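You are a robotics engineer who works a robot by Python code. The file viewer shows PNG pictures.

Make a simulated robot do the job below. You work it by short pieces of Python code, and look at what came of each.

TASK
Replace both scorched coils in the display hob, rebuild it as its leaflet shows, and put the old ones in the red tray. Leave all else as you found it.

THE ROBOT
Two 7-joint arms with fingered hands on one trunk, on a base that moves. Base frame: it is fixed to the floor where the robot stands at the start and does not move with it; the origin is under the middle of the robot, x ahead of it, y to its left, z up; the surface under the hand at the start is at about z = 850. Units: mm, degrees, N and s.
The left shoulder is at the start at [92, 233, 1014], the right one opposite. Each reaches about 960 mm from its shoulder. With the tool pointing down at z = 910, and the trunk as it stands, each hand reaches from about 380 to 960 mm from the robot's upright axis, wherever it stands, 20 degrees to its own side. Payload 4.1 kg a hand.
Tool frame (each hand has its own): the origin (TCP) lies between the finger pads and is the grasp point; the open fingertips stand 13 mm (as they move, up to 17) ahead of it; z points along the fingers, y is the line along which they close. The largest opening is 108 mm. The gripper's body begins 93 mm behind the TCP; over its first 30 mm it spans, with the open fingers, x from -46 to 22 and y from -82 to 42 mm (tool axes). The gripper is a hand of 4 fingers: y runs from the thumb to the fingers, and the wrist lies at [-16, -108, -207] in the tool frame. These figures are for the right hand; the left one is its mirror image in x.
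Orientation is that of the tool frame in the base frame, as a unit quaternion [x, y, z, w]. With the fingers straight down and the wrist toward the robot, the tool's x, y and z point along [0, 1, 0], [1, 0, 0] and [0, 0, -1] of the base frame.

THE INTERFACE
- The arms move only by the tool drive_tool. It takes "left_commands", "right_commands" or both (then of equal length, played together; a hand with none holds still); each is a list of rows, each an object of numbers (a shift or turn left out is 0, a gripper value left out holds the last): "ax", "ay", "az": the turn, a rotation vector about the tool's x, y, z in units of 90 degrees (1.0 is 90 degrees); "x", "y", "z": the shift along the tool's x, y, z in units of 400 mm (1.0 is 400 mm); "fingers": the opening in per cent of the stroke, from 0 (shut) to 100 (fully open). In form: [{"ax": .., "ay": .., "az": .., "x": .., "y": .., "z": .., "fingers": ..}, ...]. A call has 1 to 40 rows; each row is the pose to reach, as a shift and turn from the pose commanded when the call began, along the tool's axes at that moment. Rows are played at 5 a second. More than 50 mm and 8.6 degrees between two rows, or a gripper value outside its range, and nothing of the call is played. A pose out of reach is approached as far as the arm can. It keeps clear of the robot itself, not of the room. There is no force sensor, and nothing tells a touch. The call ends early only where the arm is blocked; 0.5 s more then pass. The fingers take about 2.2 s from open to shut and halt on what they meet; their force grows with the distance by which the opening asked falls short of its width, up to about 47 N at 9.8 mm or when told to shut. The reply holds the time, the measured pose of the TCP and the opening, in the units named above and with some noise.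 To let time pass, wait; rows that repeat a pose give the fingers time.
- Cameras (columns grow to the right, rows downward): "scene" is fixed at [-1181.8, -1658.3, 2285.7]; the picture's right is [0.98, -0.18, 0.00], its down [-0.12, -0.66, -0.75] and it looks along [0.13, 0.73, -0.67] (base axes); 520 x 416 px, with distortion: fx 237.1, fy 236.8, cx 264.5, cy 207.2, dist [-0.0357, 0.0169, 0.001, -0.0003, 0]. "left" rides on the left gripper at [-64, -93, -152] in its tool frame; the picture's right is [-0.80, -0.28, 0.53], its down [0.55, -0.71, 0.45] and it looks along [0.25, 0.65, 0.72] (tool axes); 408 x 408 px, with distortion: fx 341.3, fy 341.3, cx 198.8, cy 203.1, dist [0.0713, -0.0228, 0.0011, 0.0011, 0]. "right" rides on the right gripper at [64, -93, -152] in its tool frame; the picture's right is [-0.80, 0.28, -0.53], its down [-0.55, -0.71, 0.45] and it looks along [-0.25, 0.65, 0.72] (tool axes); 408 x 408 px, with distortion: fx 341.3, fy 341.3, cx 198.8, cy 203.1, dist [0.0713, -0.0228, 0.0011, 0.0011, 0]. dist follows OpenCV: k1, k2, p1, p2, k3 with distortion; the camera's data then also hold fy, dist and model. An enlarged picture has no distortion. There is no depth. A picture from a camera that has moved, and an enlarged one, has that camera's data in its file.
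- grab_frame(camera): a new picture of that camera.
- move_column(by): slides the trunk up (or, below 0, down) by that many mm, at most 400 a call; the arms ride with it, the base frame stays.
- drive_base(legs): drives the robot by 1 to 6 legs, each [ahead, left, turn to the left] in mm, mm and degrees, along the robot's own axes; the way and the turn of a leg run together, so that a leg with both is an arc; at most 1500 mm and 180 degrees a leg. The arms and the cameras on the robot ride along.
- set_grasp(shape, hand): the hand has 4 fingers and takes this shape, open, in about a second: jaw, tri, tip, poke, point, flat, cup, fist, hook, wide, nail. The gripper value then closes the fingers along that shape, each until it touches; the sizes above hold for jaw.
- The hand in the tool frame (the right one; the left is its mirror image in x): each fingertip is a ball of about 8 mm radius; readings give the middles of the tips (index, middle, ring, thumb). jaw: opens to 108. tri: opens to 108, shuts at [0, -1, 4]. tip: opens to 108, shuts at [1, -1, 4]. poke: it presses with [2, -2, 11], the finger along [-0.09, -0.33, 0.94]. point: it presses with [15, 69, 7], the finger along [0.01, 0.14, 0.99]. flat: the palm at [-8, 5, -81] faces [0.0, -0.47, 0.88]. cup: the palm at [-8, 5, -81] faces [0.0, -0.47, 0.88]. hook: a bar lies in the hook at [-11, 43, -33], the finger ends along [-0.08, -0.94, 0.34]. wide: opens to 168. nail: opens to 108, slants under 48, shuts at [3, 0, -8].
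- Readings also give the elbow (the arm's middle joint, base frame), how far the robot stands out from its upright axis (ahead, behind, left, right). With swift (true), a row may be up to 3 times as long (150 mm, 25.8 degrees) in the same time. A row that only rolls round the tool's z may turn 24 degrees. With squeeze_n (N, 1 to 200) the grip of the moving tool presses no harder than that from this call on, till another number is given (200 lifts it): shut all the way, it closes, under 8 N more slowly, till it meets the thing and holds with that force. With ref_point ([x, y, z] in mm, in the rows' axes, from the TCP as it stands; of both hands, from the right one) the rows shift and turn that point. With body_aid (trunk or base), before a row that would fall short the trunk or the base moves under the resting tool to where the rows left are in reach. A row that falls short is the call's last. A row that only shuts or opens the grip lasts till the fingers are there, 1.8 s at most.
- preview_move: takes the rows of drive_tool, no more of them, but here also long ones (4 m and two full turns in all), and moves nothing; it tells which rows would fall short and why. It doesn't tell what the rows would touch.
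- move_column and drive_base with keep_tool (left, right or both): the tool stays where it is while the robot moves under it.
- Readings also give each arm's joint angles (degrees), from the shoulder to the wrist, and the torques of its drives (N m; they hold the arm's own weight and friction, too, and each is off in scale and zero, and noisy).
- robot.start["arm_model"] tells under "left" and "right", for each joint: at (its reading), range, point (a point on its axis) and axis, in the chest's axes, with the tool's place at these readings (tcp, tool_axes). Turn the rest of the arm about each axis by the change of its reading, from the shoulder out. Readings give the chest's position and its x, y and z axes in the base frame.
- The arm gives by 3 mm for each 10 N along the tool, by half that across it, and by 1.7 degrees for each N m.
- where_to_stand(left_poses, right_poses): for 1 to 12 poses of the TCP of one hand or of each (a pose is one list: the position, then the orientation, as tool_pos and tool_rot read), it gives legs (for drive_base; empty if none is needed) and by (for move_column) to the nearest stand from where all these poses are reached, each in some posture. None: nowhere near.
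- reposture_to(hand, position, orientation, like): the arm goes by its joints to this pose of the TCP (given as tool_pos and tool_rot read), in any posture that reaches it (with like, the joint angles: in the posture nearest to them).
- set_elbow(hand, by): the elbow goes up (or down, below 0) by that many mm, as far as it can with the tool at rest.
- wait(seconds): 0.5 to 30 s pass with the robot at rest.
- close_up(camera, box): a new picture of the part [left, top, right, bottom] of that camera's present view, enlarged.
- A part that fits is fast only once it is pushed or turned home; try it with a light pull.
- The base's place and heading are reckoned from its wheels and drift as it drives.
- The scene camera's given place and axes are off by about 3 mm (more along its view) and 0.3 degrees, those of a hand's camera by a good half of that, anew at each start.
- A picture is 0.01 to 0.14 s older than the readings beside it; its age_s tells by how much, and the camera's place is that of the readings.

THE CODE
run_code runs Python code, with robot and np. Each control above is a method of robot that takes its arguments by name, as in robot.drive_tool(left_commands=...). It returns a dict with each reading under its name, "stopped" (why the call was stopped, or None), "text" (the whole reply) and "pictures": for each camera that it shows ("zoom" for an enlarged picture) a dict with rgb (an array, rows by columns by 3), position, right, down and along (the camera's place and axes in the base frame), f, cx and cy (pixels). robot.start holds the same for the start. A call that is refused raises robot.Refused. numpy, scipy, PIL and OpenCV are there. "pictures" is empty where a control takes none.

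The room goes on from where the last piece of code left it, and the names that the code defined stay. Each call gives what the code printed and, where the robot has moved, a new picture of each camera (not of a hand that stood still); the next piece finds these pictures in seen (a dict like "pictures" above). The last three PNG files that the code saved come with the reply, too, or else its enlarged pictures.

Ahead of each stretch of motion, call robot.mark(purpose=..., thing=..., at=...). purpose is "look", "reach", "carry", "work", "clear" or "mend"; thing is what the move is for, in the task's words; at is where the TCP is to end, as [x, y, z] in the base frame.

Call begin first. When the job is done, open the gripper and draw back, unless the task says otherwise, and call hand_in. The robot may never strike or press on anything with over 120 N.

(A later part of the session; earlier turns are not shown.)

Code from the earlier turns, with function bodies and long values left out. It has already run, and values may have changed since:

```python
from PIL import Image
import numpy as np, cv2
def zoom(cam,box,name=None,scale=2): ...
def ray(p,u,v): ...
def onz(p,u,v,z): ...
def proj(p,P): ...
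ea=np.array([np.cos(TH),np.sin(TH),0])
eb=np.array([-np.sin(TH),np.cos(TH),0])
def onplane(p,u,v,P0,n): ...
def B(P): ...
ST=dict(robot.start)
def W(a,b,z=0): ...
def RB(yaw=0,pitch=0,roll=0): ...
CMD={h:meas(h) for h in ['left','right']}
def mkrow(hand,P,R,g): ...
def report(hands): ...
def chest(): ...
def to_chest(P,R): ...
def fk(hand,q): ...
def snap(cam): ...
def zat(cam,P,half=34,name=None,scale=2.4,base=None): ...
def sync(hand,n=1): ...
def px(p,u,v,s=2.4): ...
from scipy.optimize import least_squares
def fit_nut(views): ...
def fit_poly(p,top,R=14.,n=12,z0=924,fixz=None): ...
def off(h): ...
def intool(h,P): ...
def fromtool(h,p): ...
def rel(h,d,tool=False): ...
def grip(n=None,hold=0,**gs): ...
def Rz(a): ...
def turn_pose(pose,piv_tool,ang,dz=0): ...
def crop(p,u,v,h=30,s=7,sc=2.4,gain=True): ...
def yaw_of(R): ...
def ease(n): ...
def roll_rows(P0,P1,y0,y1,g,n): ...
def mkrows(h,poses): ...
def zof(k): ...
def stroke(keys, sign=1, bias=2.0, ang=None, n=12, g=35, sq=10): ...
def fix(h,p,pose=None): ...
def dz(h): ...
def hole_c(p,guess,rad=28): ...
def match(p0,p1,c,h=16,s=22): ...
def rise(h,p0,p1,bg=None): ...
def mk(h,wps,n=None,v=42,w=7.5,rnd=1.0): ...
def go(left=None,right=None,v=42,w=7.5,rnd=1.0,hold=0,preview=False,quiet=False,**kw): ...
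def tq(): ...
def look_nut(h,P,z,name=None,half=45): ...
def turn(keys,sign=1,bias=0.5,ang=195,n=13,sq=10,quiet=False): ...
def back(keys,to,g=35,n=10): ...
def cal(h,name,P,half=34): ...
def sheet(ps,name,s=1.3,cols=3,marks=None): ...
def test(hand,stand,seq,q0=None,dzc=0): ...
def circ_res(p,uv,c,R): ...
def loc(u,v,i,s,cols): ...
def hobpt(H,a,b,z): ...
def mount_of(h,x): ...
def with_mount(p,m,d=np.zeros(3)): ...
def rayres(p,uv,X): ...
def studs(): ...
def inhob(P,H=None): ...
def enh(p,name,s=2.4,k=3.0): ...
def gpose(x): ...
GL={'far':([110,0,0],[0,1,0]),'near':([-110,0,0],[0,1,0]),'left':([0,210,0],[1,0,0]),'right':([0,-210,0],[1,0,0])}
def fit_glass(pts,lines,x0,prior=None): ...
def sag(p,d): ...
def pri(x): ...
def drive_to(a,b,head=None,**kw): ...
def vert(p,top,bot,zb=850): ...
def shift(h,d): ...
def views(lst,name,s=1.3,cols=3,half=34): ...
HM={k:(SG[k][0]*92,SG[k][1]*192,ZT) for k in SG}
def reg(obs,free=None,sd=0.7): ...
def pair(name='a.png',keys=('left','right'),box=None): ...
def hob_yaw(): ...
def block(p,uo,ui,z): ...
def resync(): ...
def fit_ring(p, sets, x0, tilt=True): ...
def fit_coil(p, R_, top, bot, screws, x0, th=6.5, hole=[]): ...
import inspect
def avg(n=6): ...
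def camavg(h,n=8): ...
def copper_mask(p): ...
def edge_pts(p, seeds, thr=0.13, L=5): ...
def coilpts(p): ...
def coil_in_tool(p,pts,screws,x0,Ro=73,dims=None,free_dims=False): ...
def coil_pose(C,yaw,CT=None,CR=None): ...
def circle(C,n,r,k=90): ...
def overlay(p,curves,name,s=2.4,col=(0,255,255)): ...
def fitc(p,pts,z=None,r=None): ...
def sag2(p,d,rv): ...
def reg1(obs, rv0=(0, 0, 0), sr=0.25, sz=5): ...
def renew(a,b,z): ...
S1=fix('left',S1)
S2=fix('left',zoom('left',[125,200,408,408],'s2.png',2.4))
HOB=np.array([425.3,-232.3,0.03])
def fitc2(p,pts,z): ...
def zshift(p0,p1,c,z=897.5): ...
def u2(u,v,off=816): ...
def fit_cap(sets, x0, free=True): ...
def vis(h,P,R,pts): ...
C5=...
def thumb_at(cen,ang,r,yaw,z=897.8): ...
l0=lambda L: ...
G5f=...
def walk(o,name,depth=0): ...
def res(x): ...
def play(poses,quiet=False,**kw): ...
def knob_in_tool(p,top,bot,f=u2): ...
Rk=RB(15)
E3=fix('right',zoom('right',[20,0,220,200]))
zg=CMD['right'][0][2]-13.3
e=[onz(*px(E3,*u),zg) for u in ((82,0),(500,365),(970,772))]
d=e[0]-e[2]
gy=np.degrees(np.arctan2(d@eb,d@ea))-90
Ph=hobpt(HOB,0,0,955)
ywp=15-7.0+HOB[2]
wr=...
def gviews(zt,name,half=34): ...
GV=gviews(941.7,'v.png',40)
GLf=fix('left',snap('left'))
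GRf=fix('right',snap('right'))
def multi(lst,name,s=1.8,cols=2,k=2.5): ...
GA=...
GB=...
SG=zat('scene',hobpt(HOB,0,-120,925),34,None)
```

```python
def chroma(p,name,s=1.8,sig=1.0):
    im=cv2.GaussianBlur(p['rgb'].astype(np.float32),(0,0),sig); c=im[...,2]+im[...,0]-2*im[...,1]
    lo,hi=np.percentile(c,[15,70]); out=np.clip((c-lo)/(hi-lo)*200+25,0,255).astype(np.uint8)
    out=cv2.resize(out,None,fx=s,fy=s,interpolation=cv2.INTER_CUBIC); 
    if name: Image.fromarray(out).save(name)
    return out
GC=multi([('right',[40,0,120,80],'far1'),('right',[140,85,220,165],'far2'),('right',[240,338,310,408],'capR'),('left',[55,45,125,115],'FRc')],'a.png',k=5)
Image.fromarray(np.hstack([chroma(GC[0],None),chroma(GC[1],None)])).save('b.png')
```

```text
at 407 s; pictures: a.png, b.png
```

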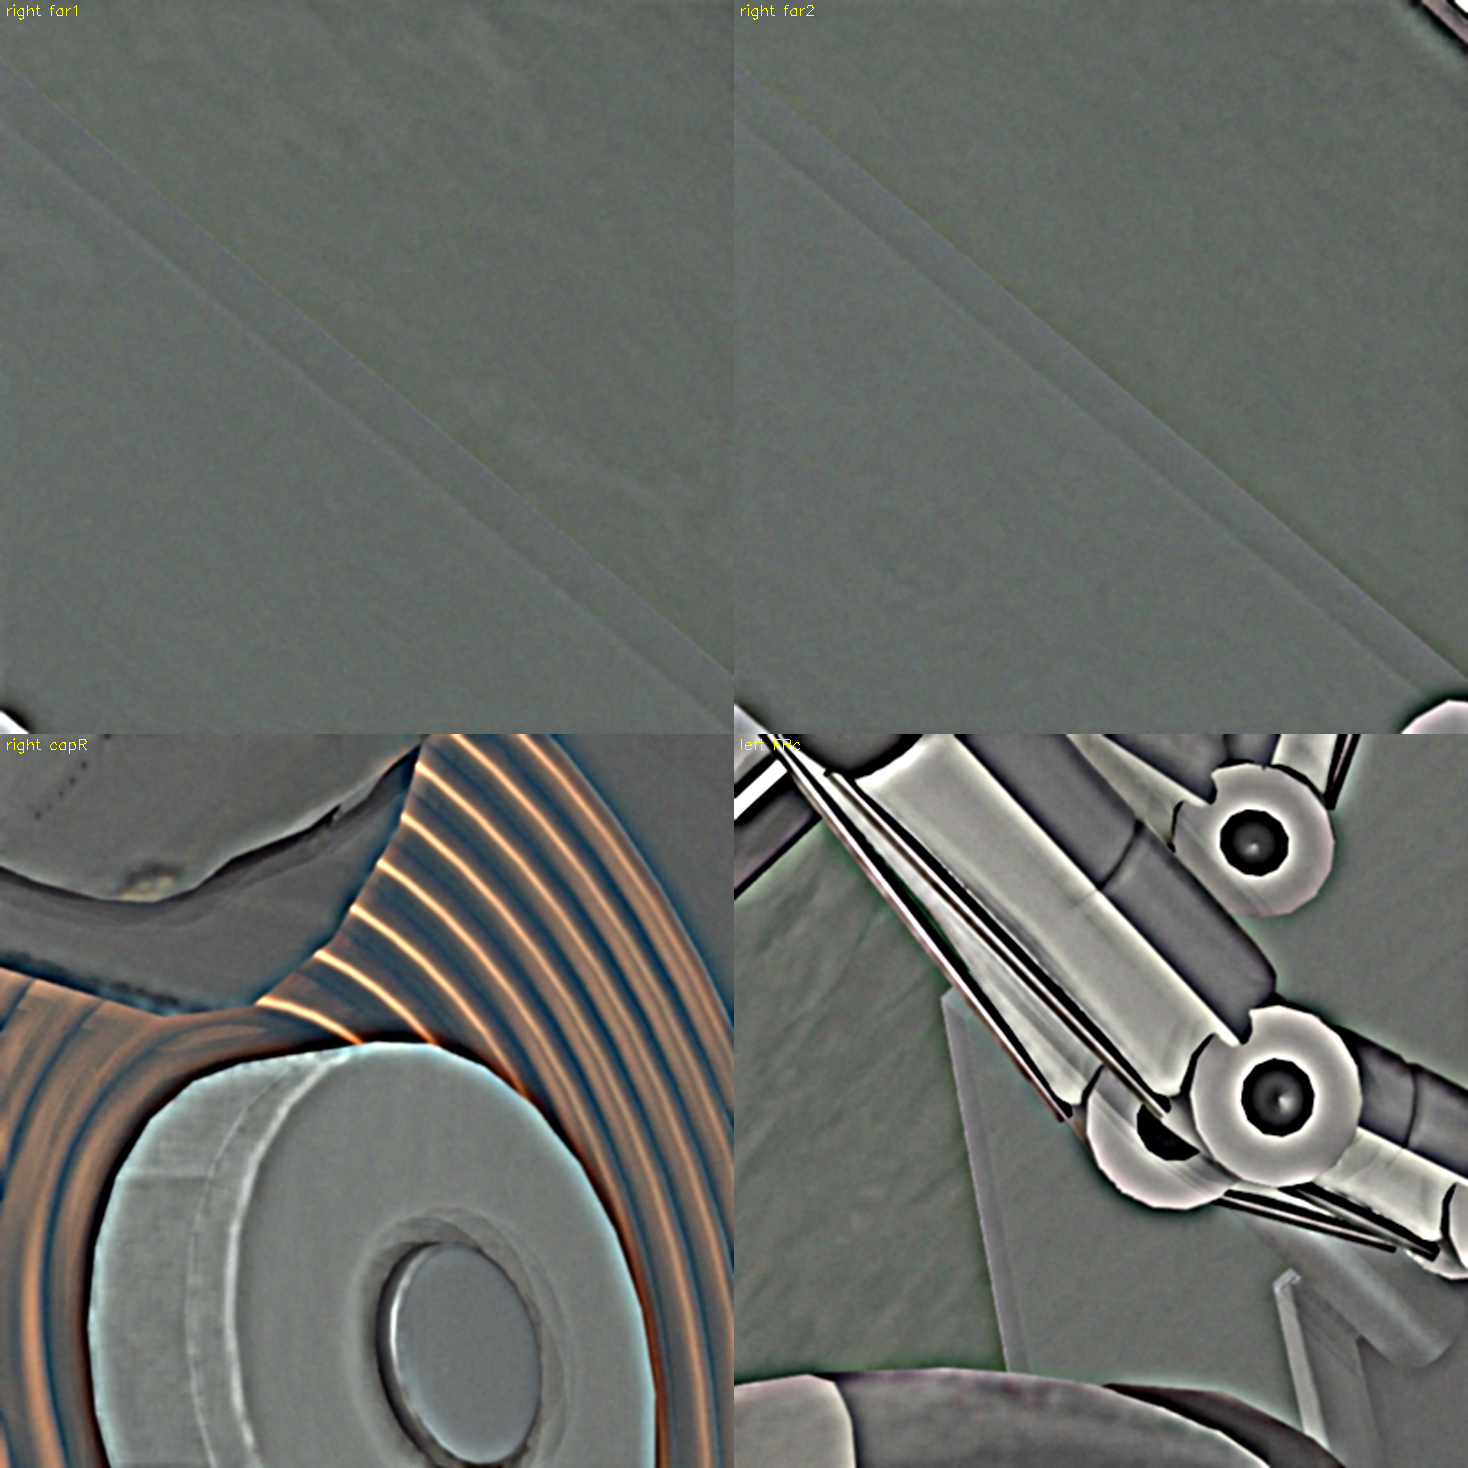

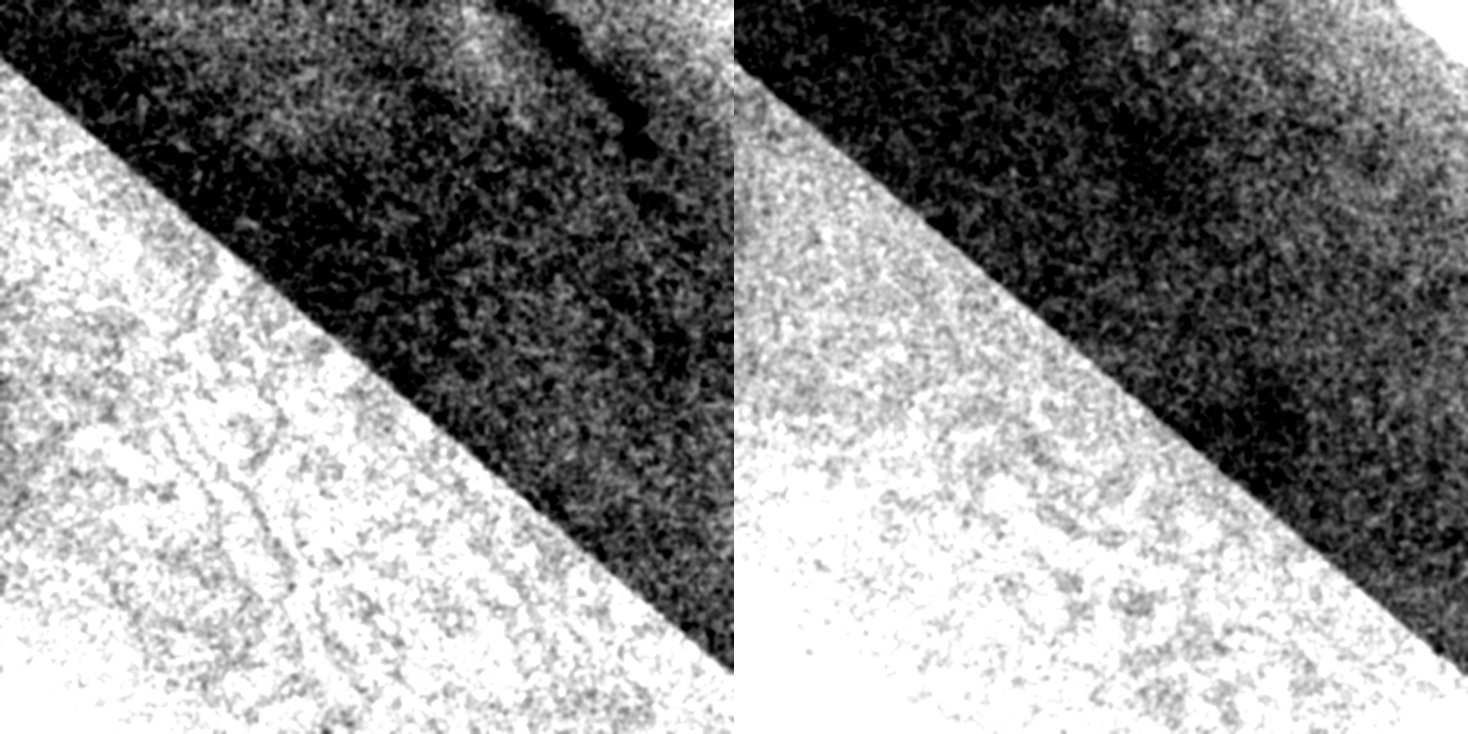

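```python
def S(ps,i,u,v,s=1.8,cols=2):
    n=int(round(408*s)); return ps[i],((u-(i%cols)*n+0.5)/s-0.5,(v-(i//cols)*n+0.5)/s-0.5)
def gfit(refs,gp,gl,gc,x0,free_dim=True,show=True,pri=None):
    # x: glass(6), left d(3), rv(3), right d(3), rv(3), half width, half length, thickness
    def cam(p,x):
        o=6 if p['hand']=='left' else 12; return sag2(p,x[o:o+3],x[o+3:o+6])
    def parts(x):
        P,R=gpose(x[:6]); hw,hl,th=x[18:21]; out={'ref':[],'pt':[],'line':[],'circ':[]}
        for (p,uv),m,sd in refs: out['ref']+=[e/sd for e in rayres(cam(p,x),uv,hobpt(HOB,*m))]
        for (p,uv),m in gp:
            m=m(hw,hl,th) if callable(m) else m; out['pt']+=[e/0.25 for e in rayres(cam(p,x),uv,P+R@np.array(m,float))]
        for (p,uv),nm,low in gl:
            A={'far':[hw,0,0],'near':[-hw,0,0],'left':[0,hl,0],'right':[0,-hl,0]}[nm]; d=R@np.array(GL[nm][1],float)
            o,r=ray(cam(p,x),*uv); n=np.cross(r,d); out['line'].append((P+R@(np.array(A)-[0,0,th*low])-o)@n/np.linalg.norm(n)/0.25)
        for (p,uv),z,r_ in gc:
            c=P+R[:,2]*z; q=cam(p,x); X=onplane(q,*uv,c,R[:,2]); o,r=ray(q,*uv); e=(X-c)/np.linalg.norm(X-c); t=np.cross(R[:,2],e); n=np.cross(r,t); n/=np.linalg.norm(n)
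            out['circ'].append((np.linalg.norm(X-c)-r_)*abs(n@e)/0.35)
        return out
    def res(x):
        o=parts(x); return np.r_[o['ref'],o['pt'],o['line'],o['circ'],x[6:9]/2.5,(x[9:12]-[-0.35,0.28,0.05])/0.2,x[12:15]/3,(x[15:18]-[0.1,0.15,0])/0.2,(x[18]-110)/0.5,(x[19]-210)/0.5,(x[20]-4.3)/0.5,pri(x) if pri else []]
    s=least_squares(res,x0); sd=np.sqrt(np.diag(np.linalg.inv(s.jac.T@s.jac))); x=s.x
    if show:
        print('glass',x[:6].round(2),'+-',sd[:6].round(2)); print('left',B(x[6:9]),x[9:12].round(2),'right',B(x[12:15]),x[15:18].round(2),'dims',x[18:].round(2))
        for k,v in parts(x).items(): print(k,np.round(v,1))
        P,R=gpose(x[:6]); print('holes',{k:(inhob(P+R@np.array([HM[k][0],HM[k][1],-x[20]]))-HM[k]).round(1).tolist() for k in ('FL','FR','NL','NR')})
    return x
refs=[(S(GA,0,167,570),HM['NL'],0.2),(S(GA,3,1071,1055),HM['capL'],0.6),(S(GV,2,455,795),(-92,-192,905.3),0.6),
      (S(GV,3,870,938),HM['FL'],0.2),(S(GB,2,700,1094),HM['FR'],0.2),(S(GB,3,930,1112),HM['capL'],0.6),(S(GC,2,468,1353),HM['capR'],0.7)]
gp=[(S(GA,0,237,203),(-92,192,0)),(S(GA,0,257,247),lambda hw,hl,th:(-92,192,-th)),(S(GA,0,627,167),lambda hw,hl,th:(-hw,hl,0)),(S(GC,3,941,998),lambda hw,hl,th:(hw,-hl,0))]
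gl=[(S(GA,0,0,632),'left',0),(S(GA,0,250,446),'left',0),(S(GV,0,0,672),'left',0),(S(GA,0,0,686),'left',1),(S(GA,0,610,240),'left',1),(S(GA,0,432,0),'near',0),(S(GA,1,1345,0),'near',0),(S(GA,1,1465,100),'near',0),
    (S(GC,3,1006,1368),'far',0),(S(GC,0,0,60),'far',0),(S(GC,0,733,672),'far',0),(S(GC,1,734,66),'far',0),(S(GC,1,1467,677),'far',0)]
gc=[(S(GA,2,*u),19.2,16.4) for u in [(233,1110),(245,1070),(285,1010),(340,955),(395,926),(425,921)]]+[(S(GA,2,*u),8.8,16.4) for u in [(372,1226),(420,1203),(480,1150),(520,1090),(532,1040)]]+\
   [(S(GB,1,*u),19.2,16.4) for u in [(960,147),(995,143),(1040,152),(1090,180),(1135,225),(1168,280)]]+[(S(GB,1,*u),8.8,16.4) for u in [(805,330),(812,275),(830,240),(815,405),(830,445),(870,485)]]
xg=gfit(refs,gp,gl,gc,np.r_[0,0,942,0,0,0,np.zeros(12),110,210,4.3])
```

```text
glass [ -9.29   5.12 949.05   1.06  -1.04   3.33] +- [0.28 0.44 0.4  0.09 0.11 0.17]
left [-1.6 -3.1 -4. ] [-0.76 -0.02  0.2 ] right [-4.3  3.9  1.8] [-0.55 -0.01 -0.48] dims [111.48 208.67   4.8 ]
ref [ 2.1  0.5 -0.4  2.7  0.3 -0.5  1.  -0.7  0.7 -0.2  1.4  3.4  1.3  0.5]
pt [-3.5  1.7 -2.4  1.4  2.9 -4.5  1.1 -5.9]
line [ 0.3  0.7 -1.8 -0.6  1.4 -6.6  3.1  5.   1.4  0.4 -1.2  0.9 -1.1]
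circ [-0.8  0.3  0.2  0.4 -0.2 -0.3 -4.2 -2.3 -0.4  0.8  0.7 -0.9 -0.4 -0.1 -0.2 -0.4 -0.4 -1.3 -0.7 -0.6 -0.5  0.2 -1.6]
holes {'FL': [-13.5, 6.7, 16.3], 'FR': [-6.0, 6.8, 22.9], 'NL': [-13.1, 3.3, 27.1], 'NR': [-5.7, 3.4, 33.6]}
at 407 s; pictures: none, as the robot has not moved
```

```python
src=inspect.getsource(gfit).replace("(x[18]-110)/0.5,(x[19]-210)/0.5,(x[20]-4.3)/0.5","(x[18]-110)/DS,(x[19]-210)/DS,(x[20]-4.3)/1.0")
exec(src); DS=6
xg=gfit(refs,gp,gl,gc,xg)
# hole to edge distances where the glass lay flat (left camera, S1 and S2)
for p,hole,cor,e1,e2 in ((S1,(535,214),(552,337),(20,5),(800,0)),(S2,(386,122),(398,252),(60,58),(570,20))):
    H_,C_,A_,B_=[onz(*px(p,*u),874) for u in (hole,cor,e1,e2)]; print(B(H_-C_),B(A_-C_),B(B_-C_))
print(B(onz(*px(G5f,251,157),874)-onz(*px(G5f,264,117),874)))
```

```text
glass [ -9.31   5.14 949.05   1.03  -1.08   3.35] +- [0.28 0.45 0.41 0.09 0.11 0.17]
left [-1.6 -3.1 -3.9] [-0.75 -0.02  0.2 ] right [-4.3  4.   1.8] [-0.55 -0.01 -0.49] dims [111.61 208.4    4.89]
ref [ 2.2  0.5 -0.4  2.7  0.3 -0.5  1.1 -0.7  0.7 -0.2  1.4  3.4  1.3  0.5]
pt [-3.4  2.3 -2.2  2.2  2.6 -4.7  0.8 -5.7]
line [ 0.6  1.1 -1.5 -0.5  1.6 -6.7  2.6  4.6  1.6  0.3 -1.2  0.9 -1. ]
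circ [-0.7  0.4  0.2  0.4 -0.2 -0.3 -4.4 -2.4 -0.5  0.7  0.6 -0.9 -0.4 -0.1 -0.2 -0.4 -0.4 -1.3 -0.7 -0.6 -0.5  0.2 -1.6]
holes {'FL': [-13.4, 6.6, 16.0], 'FR': [-6.1, 6.8, 22.9], 'NL': [-13.1, 3.3, 26.9], 'NR': [-5.8, 3.5, 33.7]}
[ 18.7 -18.3   0. ] [211.6  -1.6   0. ] [  0.9 -75.9   0. ]
[ 18.1 -18.1   0. ] [106.8  -1.    0. ] [ -0.9 -45.5   0. ]
[-18.7 -17.2   0. ]
at 407 s; pictures: none, as the robot has not moved
```

```python
def gover(p,x,s=1.8,k=2.5):
    o=6 if p['hand']=='left' else 12; q=sag2(p,x[o:o+3],x[o+3:o+6]); P,R=gpose(x[:6]); hw,hl,th=x[18:21]
    im=enh(p,None,s,k); t=np.linspace(-1,1,120)[:,None]; cs=[]
    for z,col in ((0,(255,0,0)),(-th,(0,0,255))):
        L=np.vstack([np.c_[t*0+sg*hw,t*hl,t*0+z] for sg in (1,-1)]+[np.c_[t[::2]*hw,t[::2]*0+sg*hl,t[::2]*0+z] for sg in (1,-1)]+[circle(np.array([sa*92,sb*192,z]),np.array([0,0,1.]),4.5,14) for sa in(1,-1) for sb in (1,-1)])
        cs.append((L,col))
    for z,r_ in ((19.2,16.4),(8.8,16.4),(0,8.3)): cs.append((circle(np.array([0,0,z]),np.array([0,0,1.]),r_,30),(255,255,0)))
    for L,col in cs:
        for u,v in (proj(q,P+L@R.T)+0.5)*s-0.5: cv2.circle(im,(int(round(u)),int(round(v))),1,col,-1)
    for kx in HM:
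        u,v=(proj(q,hobpt(HOB,*HM[kx]))[0]+0.5)*s-0.5; cv2.drawMarker(im,(int(round(u)),int(round(v))),(0,255,0),0,10,1)
    return im
ims=[gover(p,xg) for p in (GA[0],GA[1],GA[2],GC[3])]
Image.fromarray(np.vstack([np.hstack(ims[:2]),np.hstack(ims[2:])])).save('a.png')
```

```text
at 407 s; pictures: a.png
```

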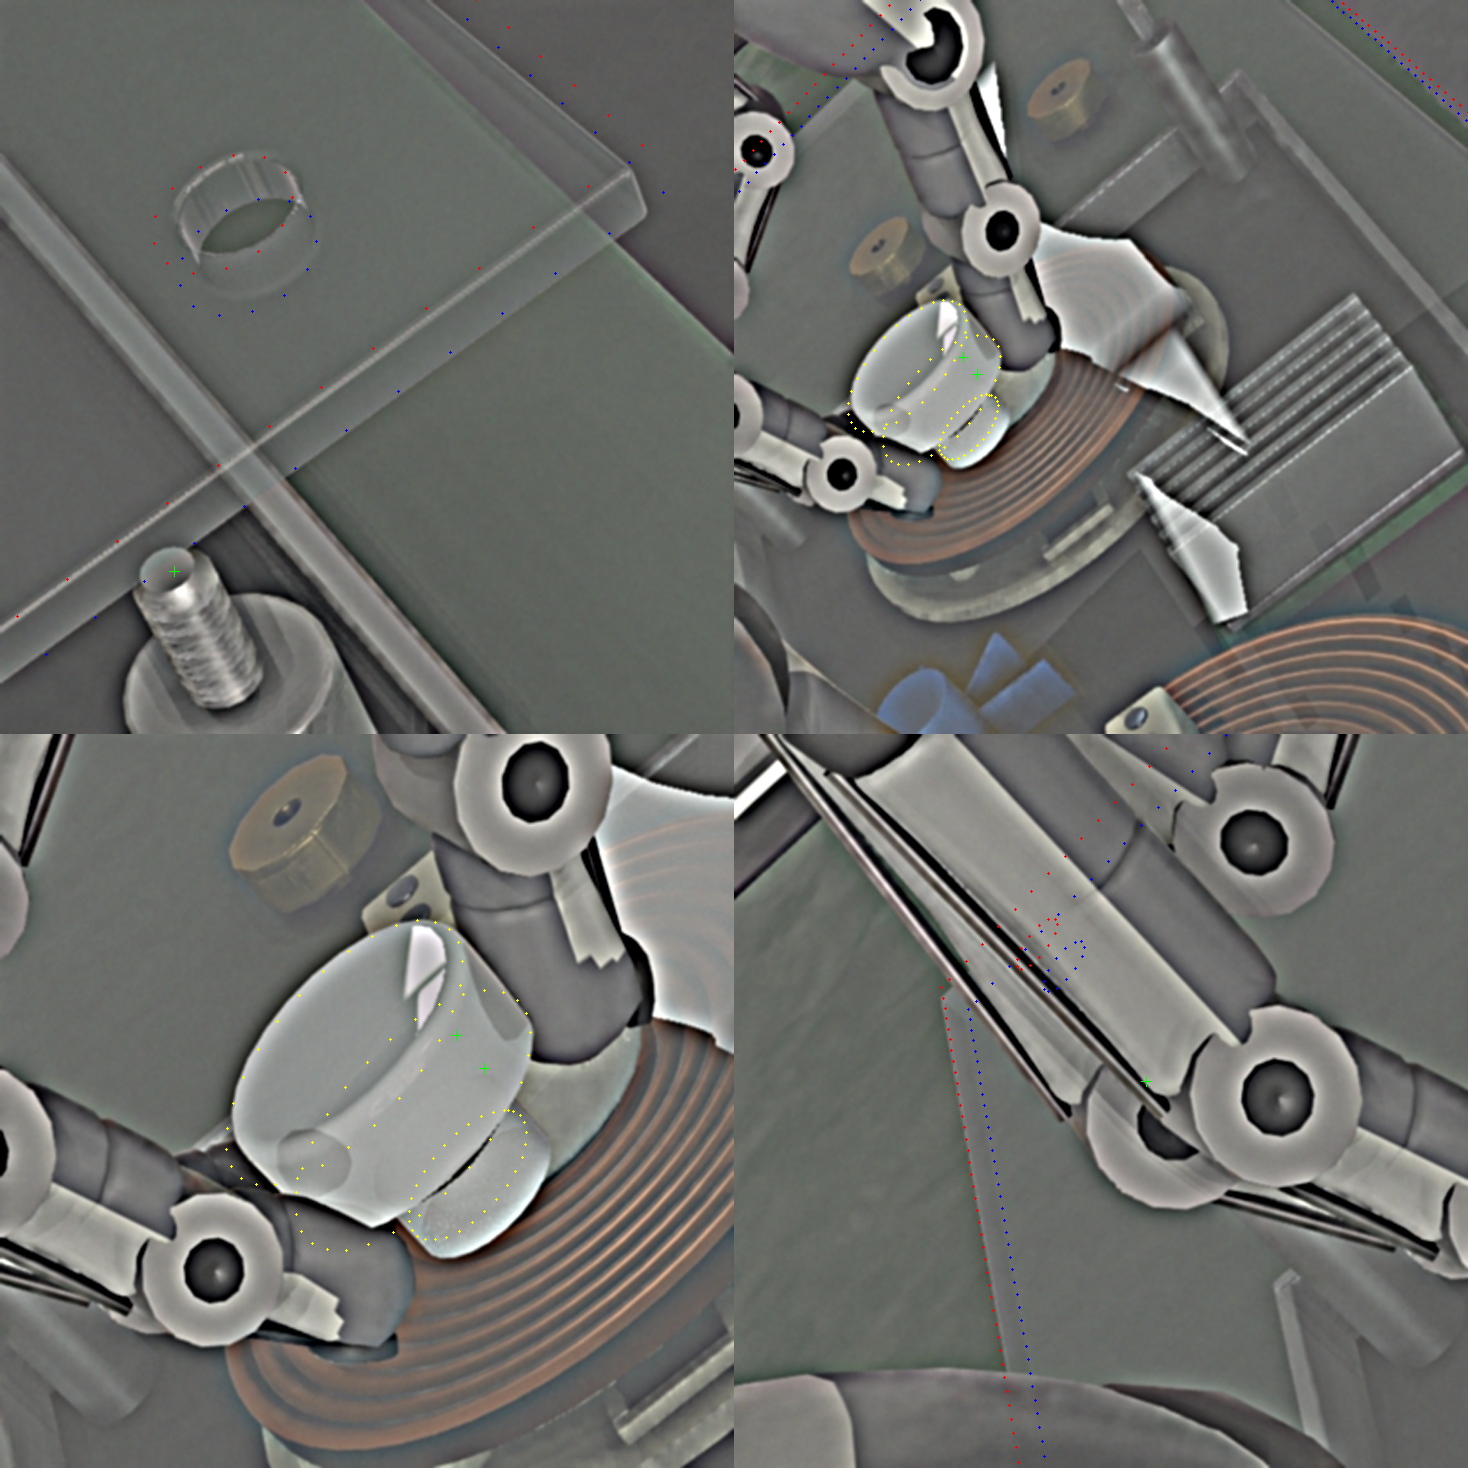

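```python
GD=multi([('left',[195,0,265,70],'near'),('left',[110,0,180,70],'right'),('left',[240,35,310,105],'near2'),('left',[240,150,310,220],'left')],'a.png',k=4)
```

```text
at 407 s; pictures: a.png
```

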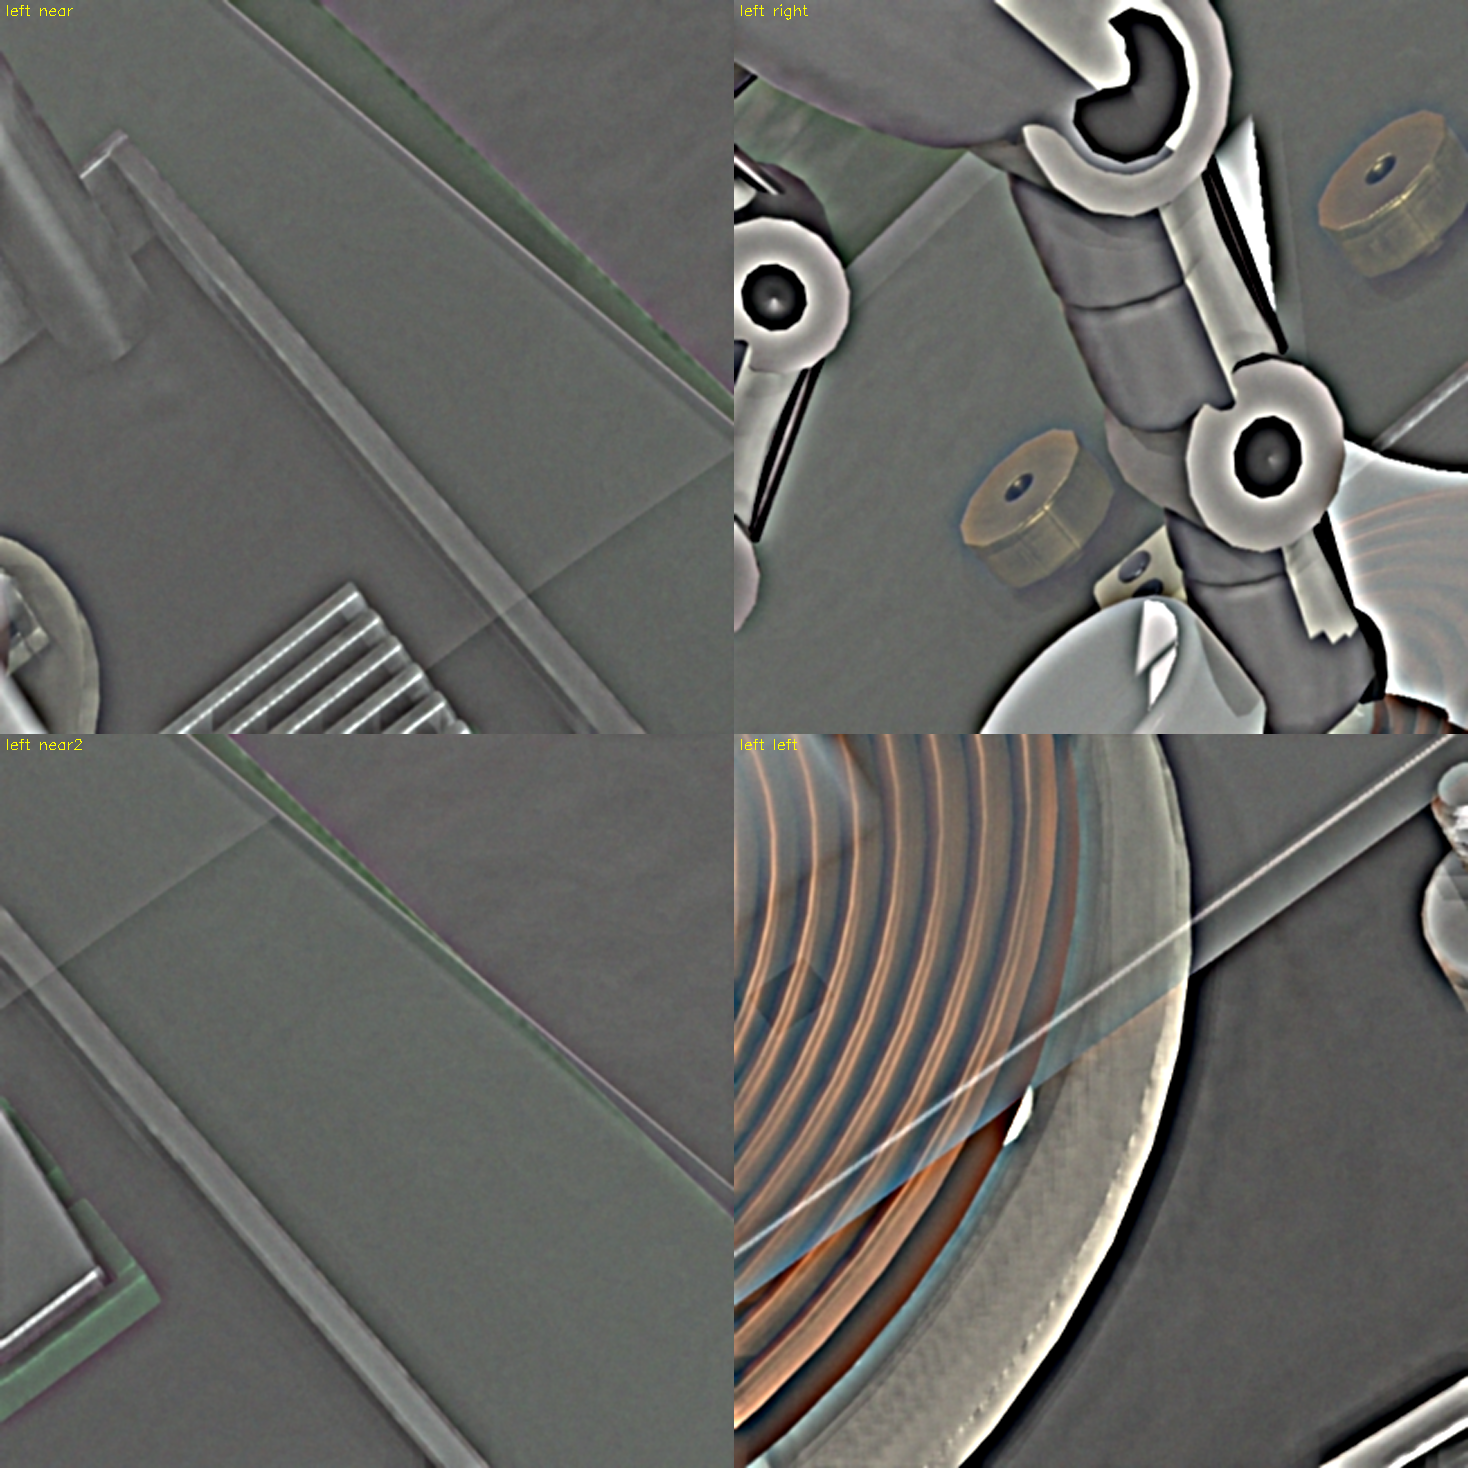

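```python
gl=[(S(GA,0,0,632),'left',0),(S(GA,0,250,446),'left',0),(S(GD,3,734,1254),'left',0),(S(GD,3,734,1304),'left',1),(S(GA,0,610,240),'left',1),(S(GA,0,432,0),'near',0),(S(GD,0,229,0),'near',0),(S(GD,0,733,422),'near',0),(S(GD,2,733,1186),'near',0),
    (S(GD,1,966,150),'right',0),(S(GD,1,847,265),'right',0),
    (S(GC,3,1006,1368),'far',0),(S(GC,0,0,60),'far',0),(S(GC,0,733,672),'far',0),(S(GC,1,734,66),'far',0),(S(GC,1,1467,677),'far',0)]
gc=[g for g in gc if not (g[0][0] is GA[2] and g[1]==8.8 and g[0][1][0]<245)]
DS=0.5
xg=gfit(refs,gp,gl,gc,xg)
P,R=CMD['right']; print('TCP cmd in hob',inhob(P+xg[12:15]))
```

```text
glass [ -7.71   3.79 946.17   1.96  -0.06   1.48] +- [0.28 0.43 0.35 0.09 0.1  0.15]
left [-1.6 -4.3 -7.5] [-0.95  0.53  0.38] right [-4.8  3.   1.5] [-0.43 -0.39 -0.33] dims [108.6  209.81   4.96]
ref [ 1.9  0.2 -2.2  2.3  2.1 -0.6  0.6  0.3  0.8 -0.9  1.   2.4  1.3  0.3]
pt [-1.3 -2.5 -0.3 -1.8 -0.3  0.   1.3 -1.3]
line [ 1.7  1.   0.9 -1.  -0.6  0.9 -0.7 -0.4  0.4  2.5  1.9  3.8  1.8 -0.5  1.3 -1.5]
circ [-0.2  1.6  2.5  3.7  3.3  2.9 -1.9 -1.  -0.3 -0.4  0.   0.3  0.3  0.3  0.6 -1.1 -0.6 -0.5 -0.4  0.3 -1.5]
holes {'FL': [-14.5, 6.8, 19.5], 'FR': [-1.4, 7.0, 19.5], 'NL': [-14.3, 0.5, 24.3], 'NR': [-1.2, 0.8, 24.3]}
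TCP cmd in hob [ -4.8    3.02 956.51]
at 407 s; pictures: none, as the robot has not moved
```

```python
def pose_only(hand,use_knob,th=None):
    def res(x):
        P,R=gpose(x[:6]); hw,hl,t_=110,210,x[6]; out=[]
        for (p,uv),m in gp:
            if p['hand']==hand: m=m(hw,hl,t_) if callable(m) else m; out+=rayres(p,uv,P+R@np.array(m,float))
        for (p,uv),nm,low in gl:
            if p['hand']!=hand: continue
            A={'far':[hw,0,0],'near':[-hw,0,0],'left':[0,hl,0],'right':[0,-hl,0]}[nm]; d=R@np.array(GL[nm][1],float)
            o,r=ray(p,*uv); n=np.cross(r,d); out.append((P+R@(np.array(A)-[0,0,t_*low])-o)@n/np.linalg.norm(n))
        for (p,uv),z,r_ in gc:
            if p['hand']!=hand: continue
            c=P+R[:,2]*(z+x[7])+R[:,0]*x[8]; X=onplane(p,*uv,c,R[:,2]); o,r=ray(p,*uv); e=(X-c)/np.linalg.norm(X-c); t=np.cross(R[:,2],e); n=np.cross(r,t); n/=np.linalg.norm(n)
            out.append((np.linalg.norm(X-c)-r_)*abs(n@e))
        return np.r_[out,x[7:9]*use_knob]
    s=least_squares(res,np.r_[xg[:6],4.5,0,0]); print(s.x.round(2),s.fun.round(1)); return s.x
pose_only('left',0.01)
for r_ in refs: 
    (p,uv),m,_=r_; print(p['hand'],m,inhob(onz(p,*uv,m[2])))
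for p,uv,k in ((C5[2],loc(378,1130,2,1.8,2),'NL'),(C5[1],loc(1108,383,1,1.8,2),'capL'),(C5[3],loc(1127,1120,3,1.8,2),'FR')): print('before',k,inhob(onz(p,*uv,HM[k][2])))
print('nut before',inhob(onz(C5[0],*loc(215,167,0,1.8,2),863.3)),'now',inhob(onz(*[S(GD,1,1019,487)[0],*S(GD,1,1019,487)[1]],863.3)))
```

```text
[ -8.03   2.13 943.07   1.94   0.28   0.73   4.68   3.52   0.18] [-0.2 -0.  -0.1 -0.1  0.3  0.1 -0.1 -0.   0.2 -0.  -0.  -0.1 -0.1  0.1  0.1 -0.1 -0.   0.  -0.  -0.1 -0.2  0.   0.1  0.3  0.1 -0.2  0.1  0.1 -0.2  0.   0. ]
left (-92, 192, 919.3) [-90.97 193.28 919.3 ]
left (0, 105, 899.4) [  0.27 105.49 899.4 ]
left (-92, -192, 905.3) [ -91.74 -183.15  905.3 ]
right (92, 192, 919.3) [ 94.02 188.99 919.3 ]
right (92, -192, 919.3) [  93.73 -189.68  919.3 ]
right (0, 105, 899.4) [  3.94 103.62 899.4 ]
right (0.3, -125.3, 899.4) [   3.87 -124.8   899.4 ]
before NL [-90.83 194.53 919.3 ]
before capL [  0.17 107.   899.4 ]
before FR [  87.84 -180.63  919.3 ]
nut before [  21.23 -293.86  863.3 ] now [  21.15 -299.16  863.3 ]
at 407 s; pictures: none, as the robot has not moved
```

```python
src2=src.replace("c=P+R[:,2]*z;","c=P+R[:,2]*(z+x[21]);").replace("'dims',x[18:]","'dims',x[18:]"); exec(src2); DS=0.3
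xg=gfit(refs,gp,gl,gc,np.r_[xg[:21],3.0])
P,R=CMD['right']; print('TCP cmd in hob',inhob(P+xg[12:15]))
```

```text
glass [ -8.11   1.97 944.86   2.13  -0.14   0.93] +- [0.28 0.44 0.36 0.09 0.1  0.16]
left [-0.9  0.1 -0.2] [-0.34  0.29  0.2 ] right [-4.6  1.2  2.6] [-0.03  0.04 -0.  ] dims [110.01 209.87   4.66   3.55]
ref [ 0.3 -0.3  0.4  1.2  0.4 -0.3  0.3 -0.2  0.3 -0.3 -0.   1.1 -0.6  0. ]
pt [-0.6  0.2 -0.5 -0.3  1.   0.3 -0.5  0.1]
line [ 0.8  0.   0.1 -0.4 -0.1  0.3  0.4 -0.2  0.1  0.   0.  -0.3  0.3 -1.1  1.  -0.7]
circ [-0.4  0.2  0.2  0.7  0.  -0.8  0.3  0.2 -0.7 -0.1  0.  -0.1 -0.5 -0.8 -0.7 -0.8  0.   0.1 -0.3  0.3 -1.7]
holes {'FL': [-15.4, 5.2, 19.0], 'FR': [-1.1, 5.5, 19.7], 'NL': [-15.3, -1.6, 22.1], 'NR': [-1.0, -1.3, 22.8]}
TCP cmd in hob [ -4.64   1.25 957.62]
at 407 s; pictures: none, as the robot has not moved
```

```python
def correct(xg,ztop):
    Pg_,Rg_=gpose(xg[:6]); Pt,Rt=gpose([0,0,ztop,0,0,0]); D=Rt@Rg_.T
    P,R=CMD['right']; off_=xg[12:15]
    return Pt+D@(P+off_-Pg_)-off_, D@R
P1_,R1_=correct(xg,928.3); print(B(P1_),yaw_of(R1_))
if go(right=[(P1_,R1_,None,6),(P1_-[0,0,21],R1_)],preview=True):
    go(right=[(P1_+[0,0,8],R1_,None,5),(P1_,R1_,None,3)],w=0.8)
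    HA=multi([('left',[285,110,355,180],'NLc'),('left',[175,0,245,70],'near'),('left',[60,50,130,120],'FRc'),('left',[125,50,195,120],'knob')],'a.png',k=3.5)
    HB=multi([('right',[0,0,70,70],'FL'),('right',[148,215,268,335],'knob'),('right',[325,280,395,350],'FR'),('right',[140,85,220,165],'far2')],'b.png',k=3.5)
    enh(fix('left',snap('left')),'l.png',k=2)
```

```text
[ 433.2 -234.4  938.5] 5.897418357618591
6 rows; every row is in reach
right B [ 428.3 -235.2  940.8] meas-cmd [-4.95  0.45  2.3 ] rot [0.08 0.29 0.2 ] w 17.4 q [54, 19, -74, 122, 20, -107, 91]
at 410 s; pictures: scene, right, a.png, b.png, l.png
```

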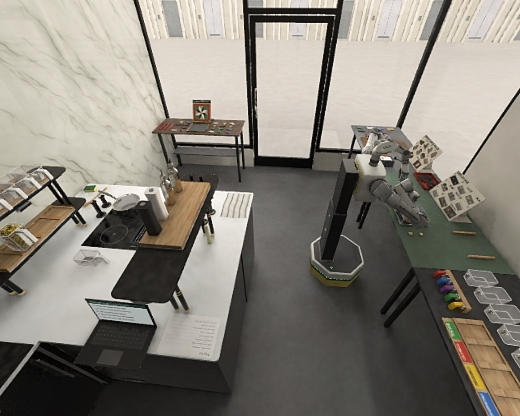

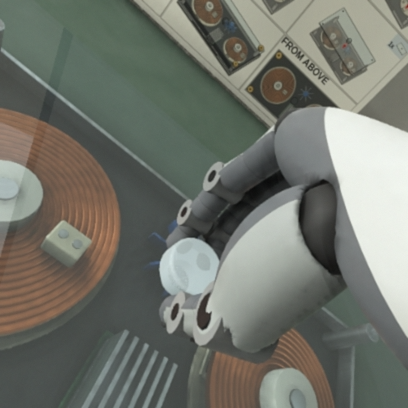

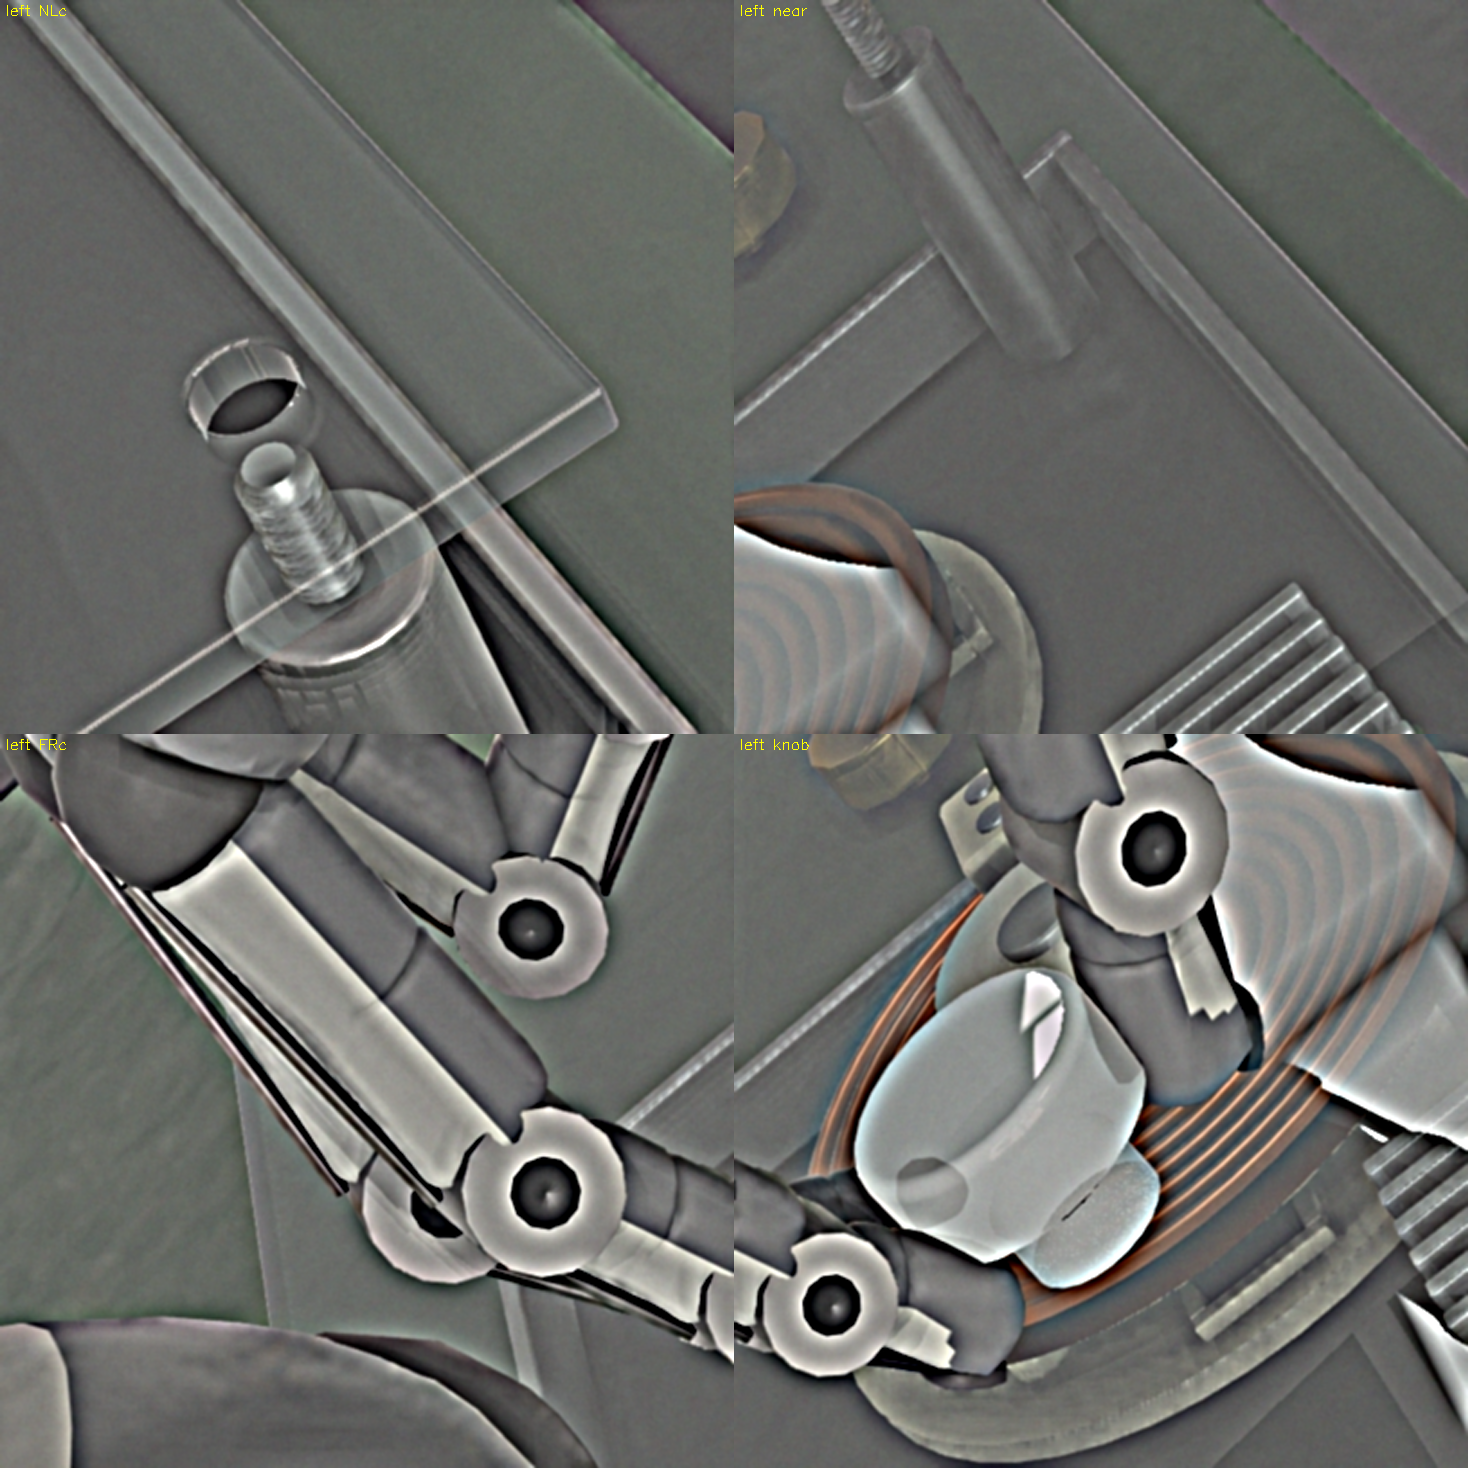

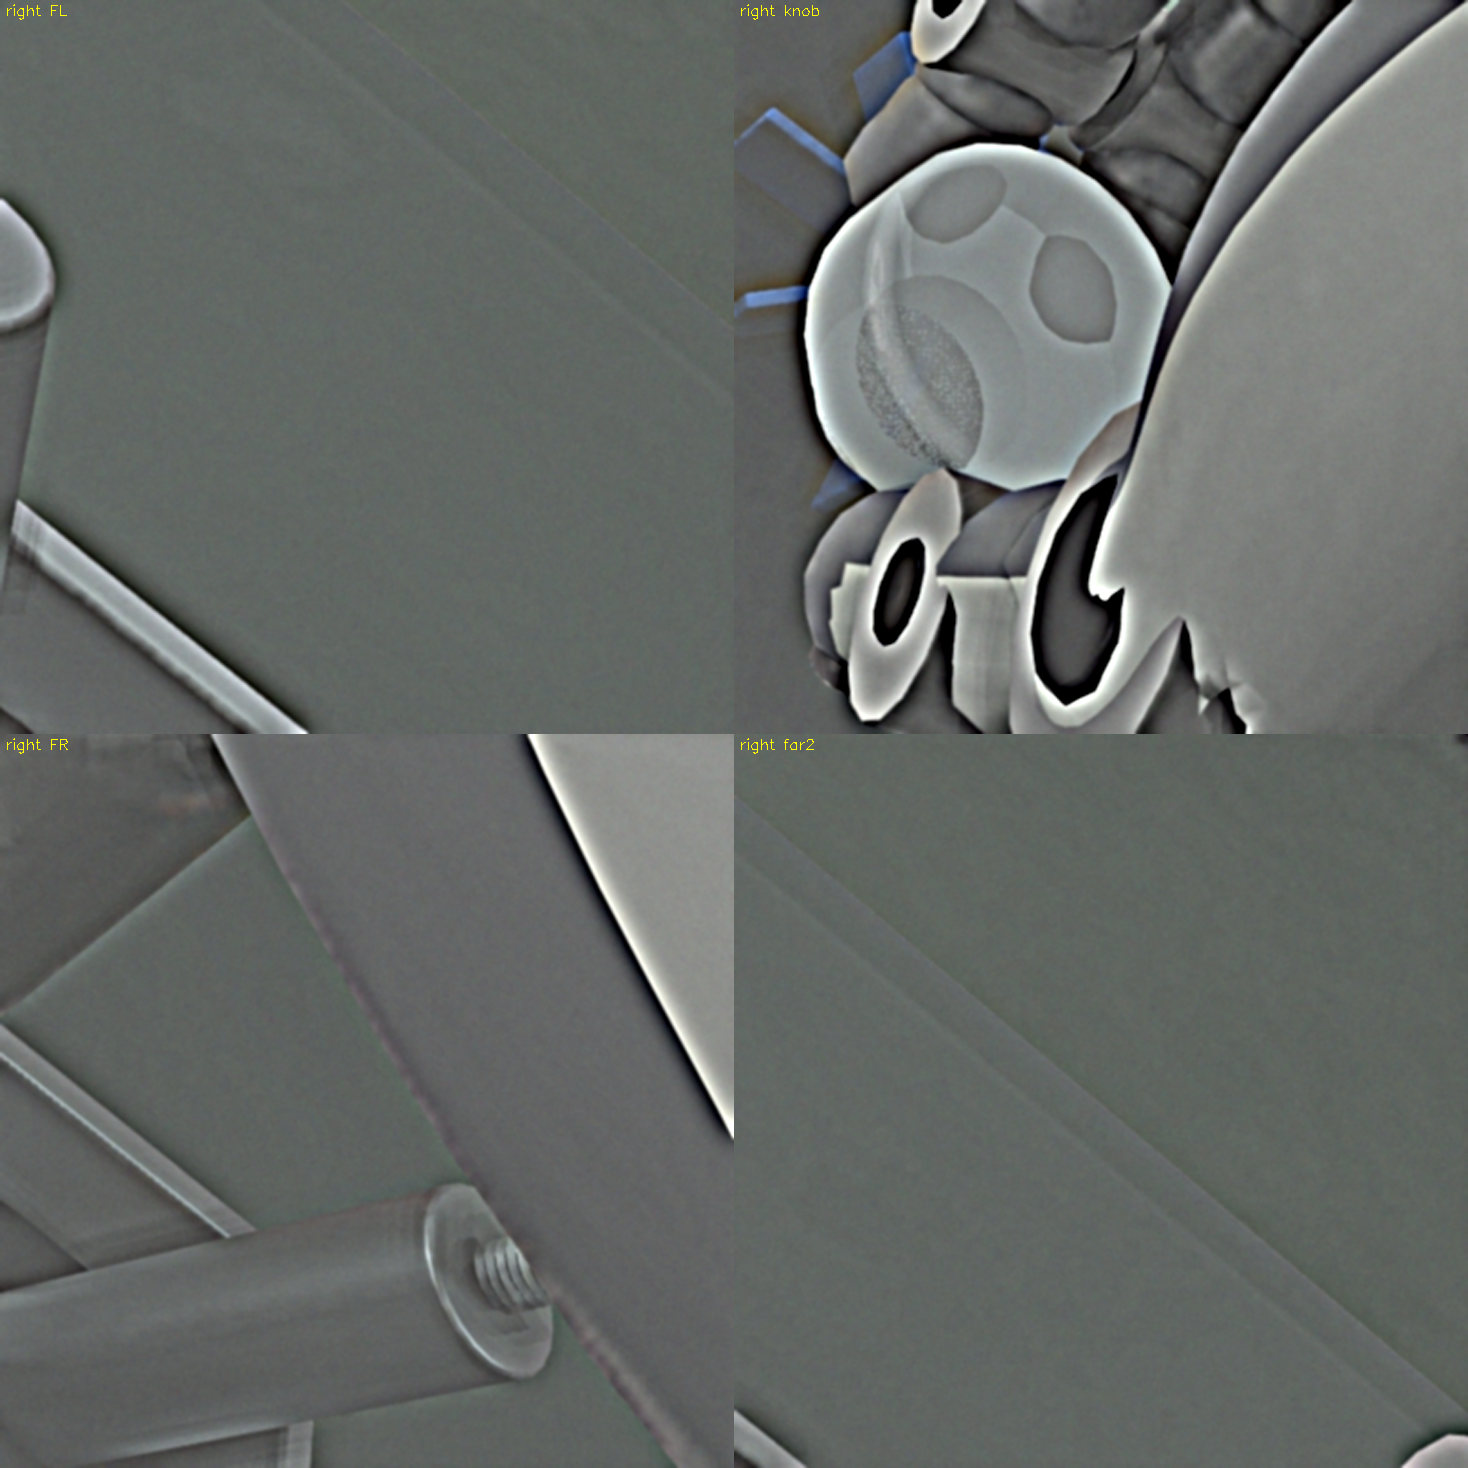

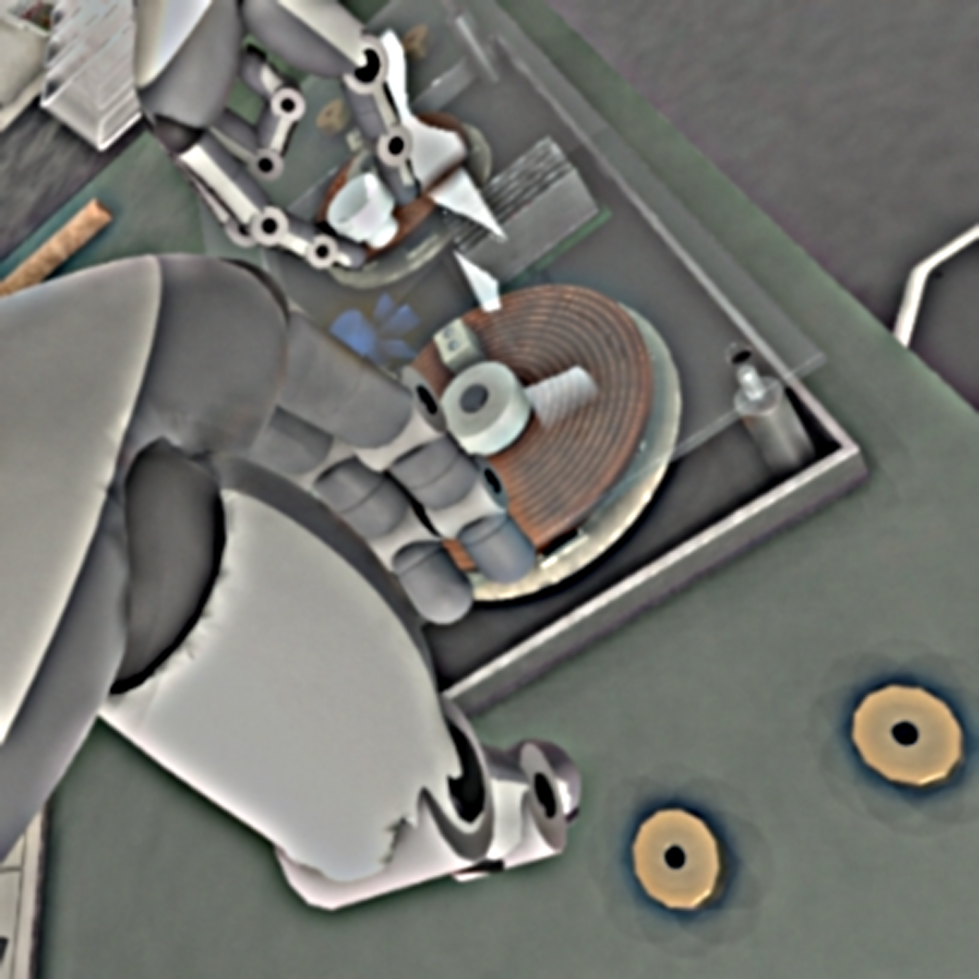

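```python
HC=multi([('right',[0,150,70,220],'capL'),('right',[255,338,325,408],'capR'),('left',[165,135,235,205],'capL'),('left',[105,0,175,70],'right')],'a.png',k=3)
Image.fromarray(np.hstack([chroma(HB[0],None),chroma(HB[3],None)])).save('b.png')
```

```text
at 410 s; pictures: a.png, b.png
```

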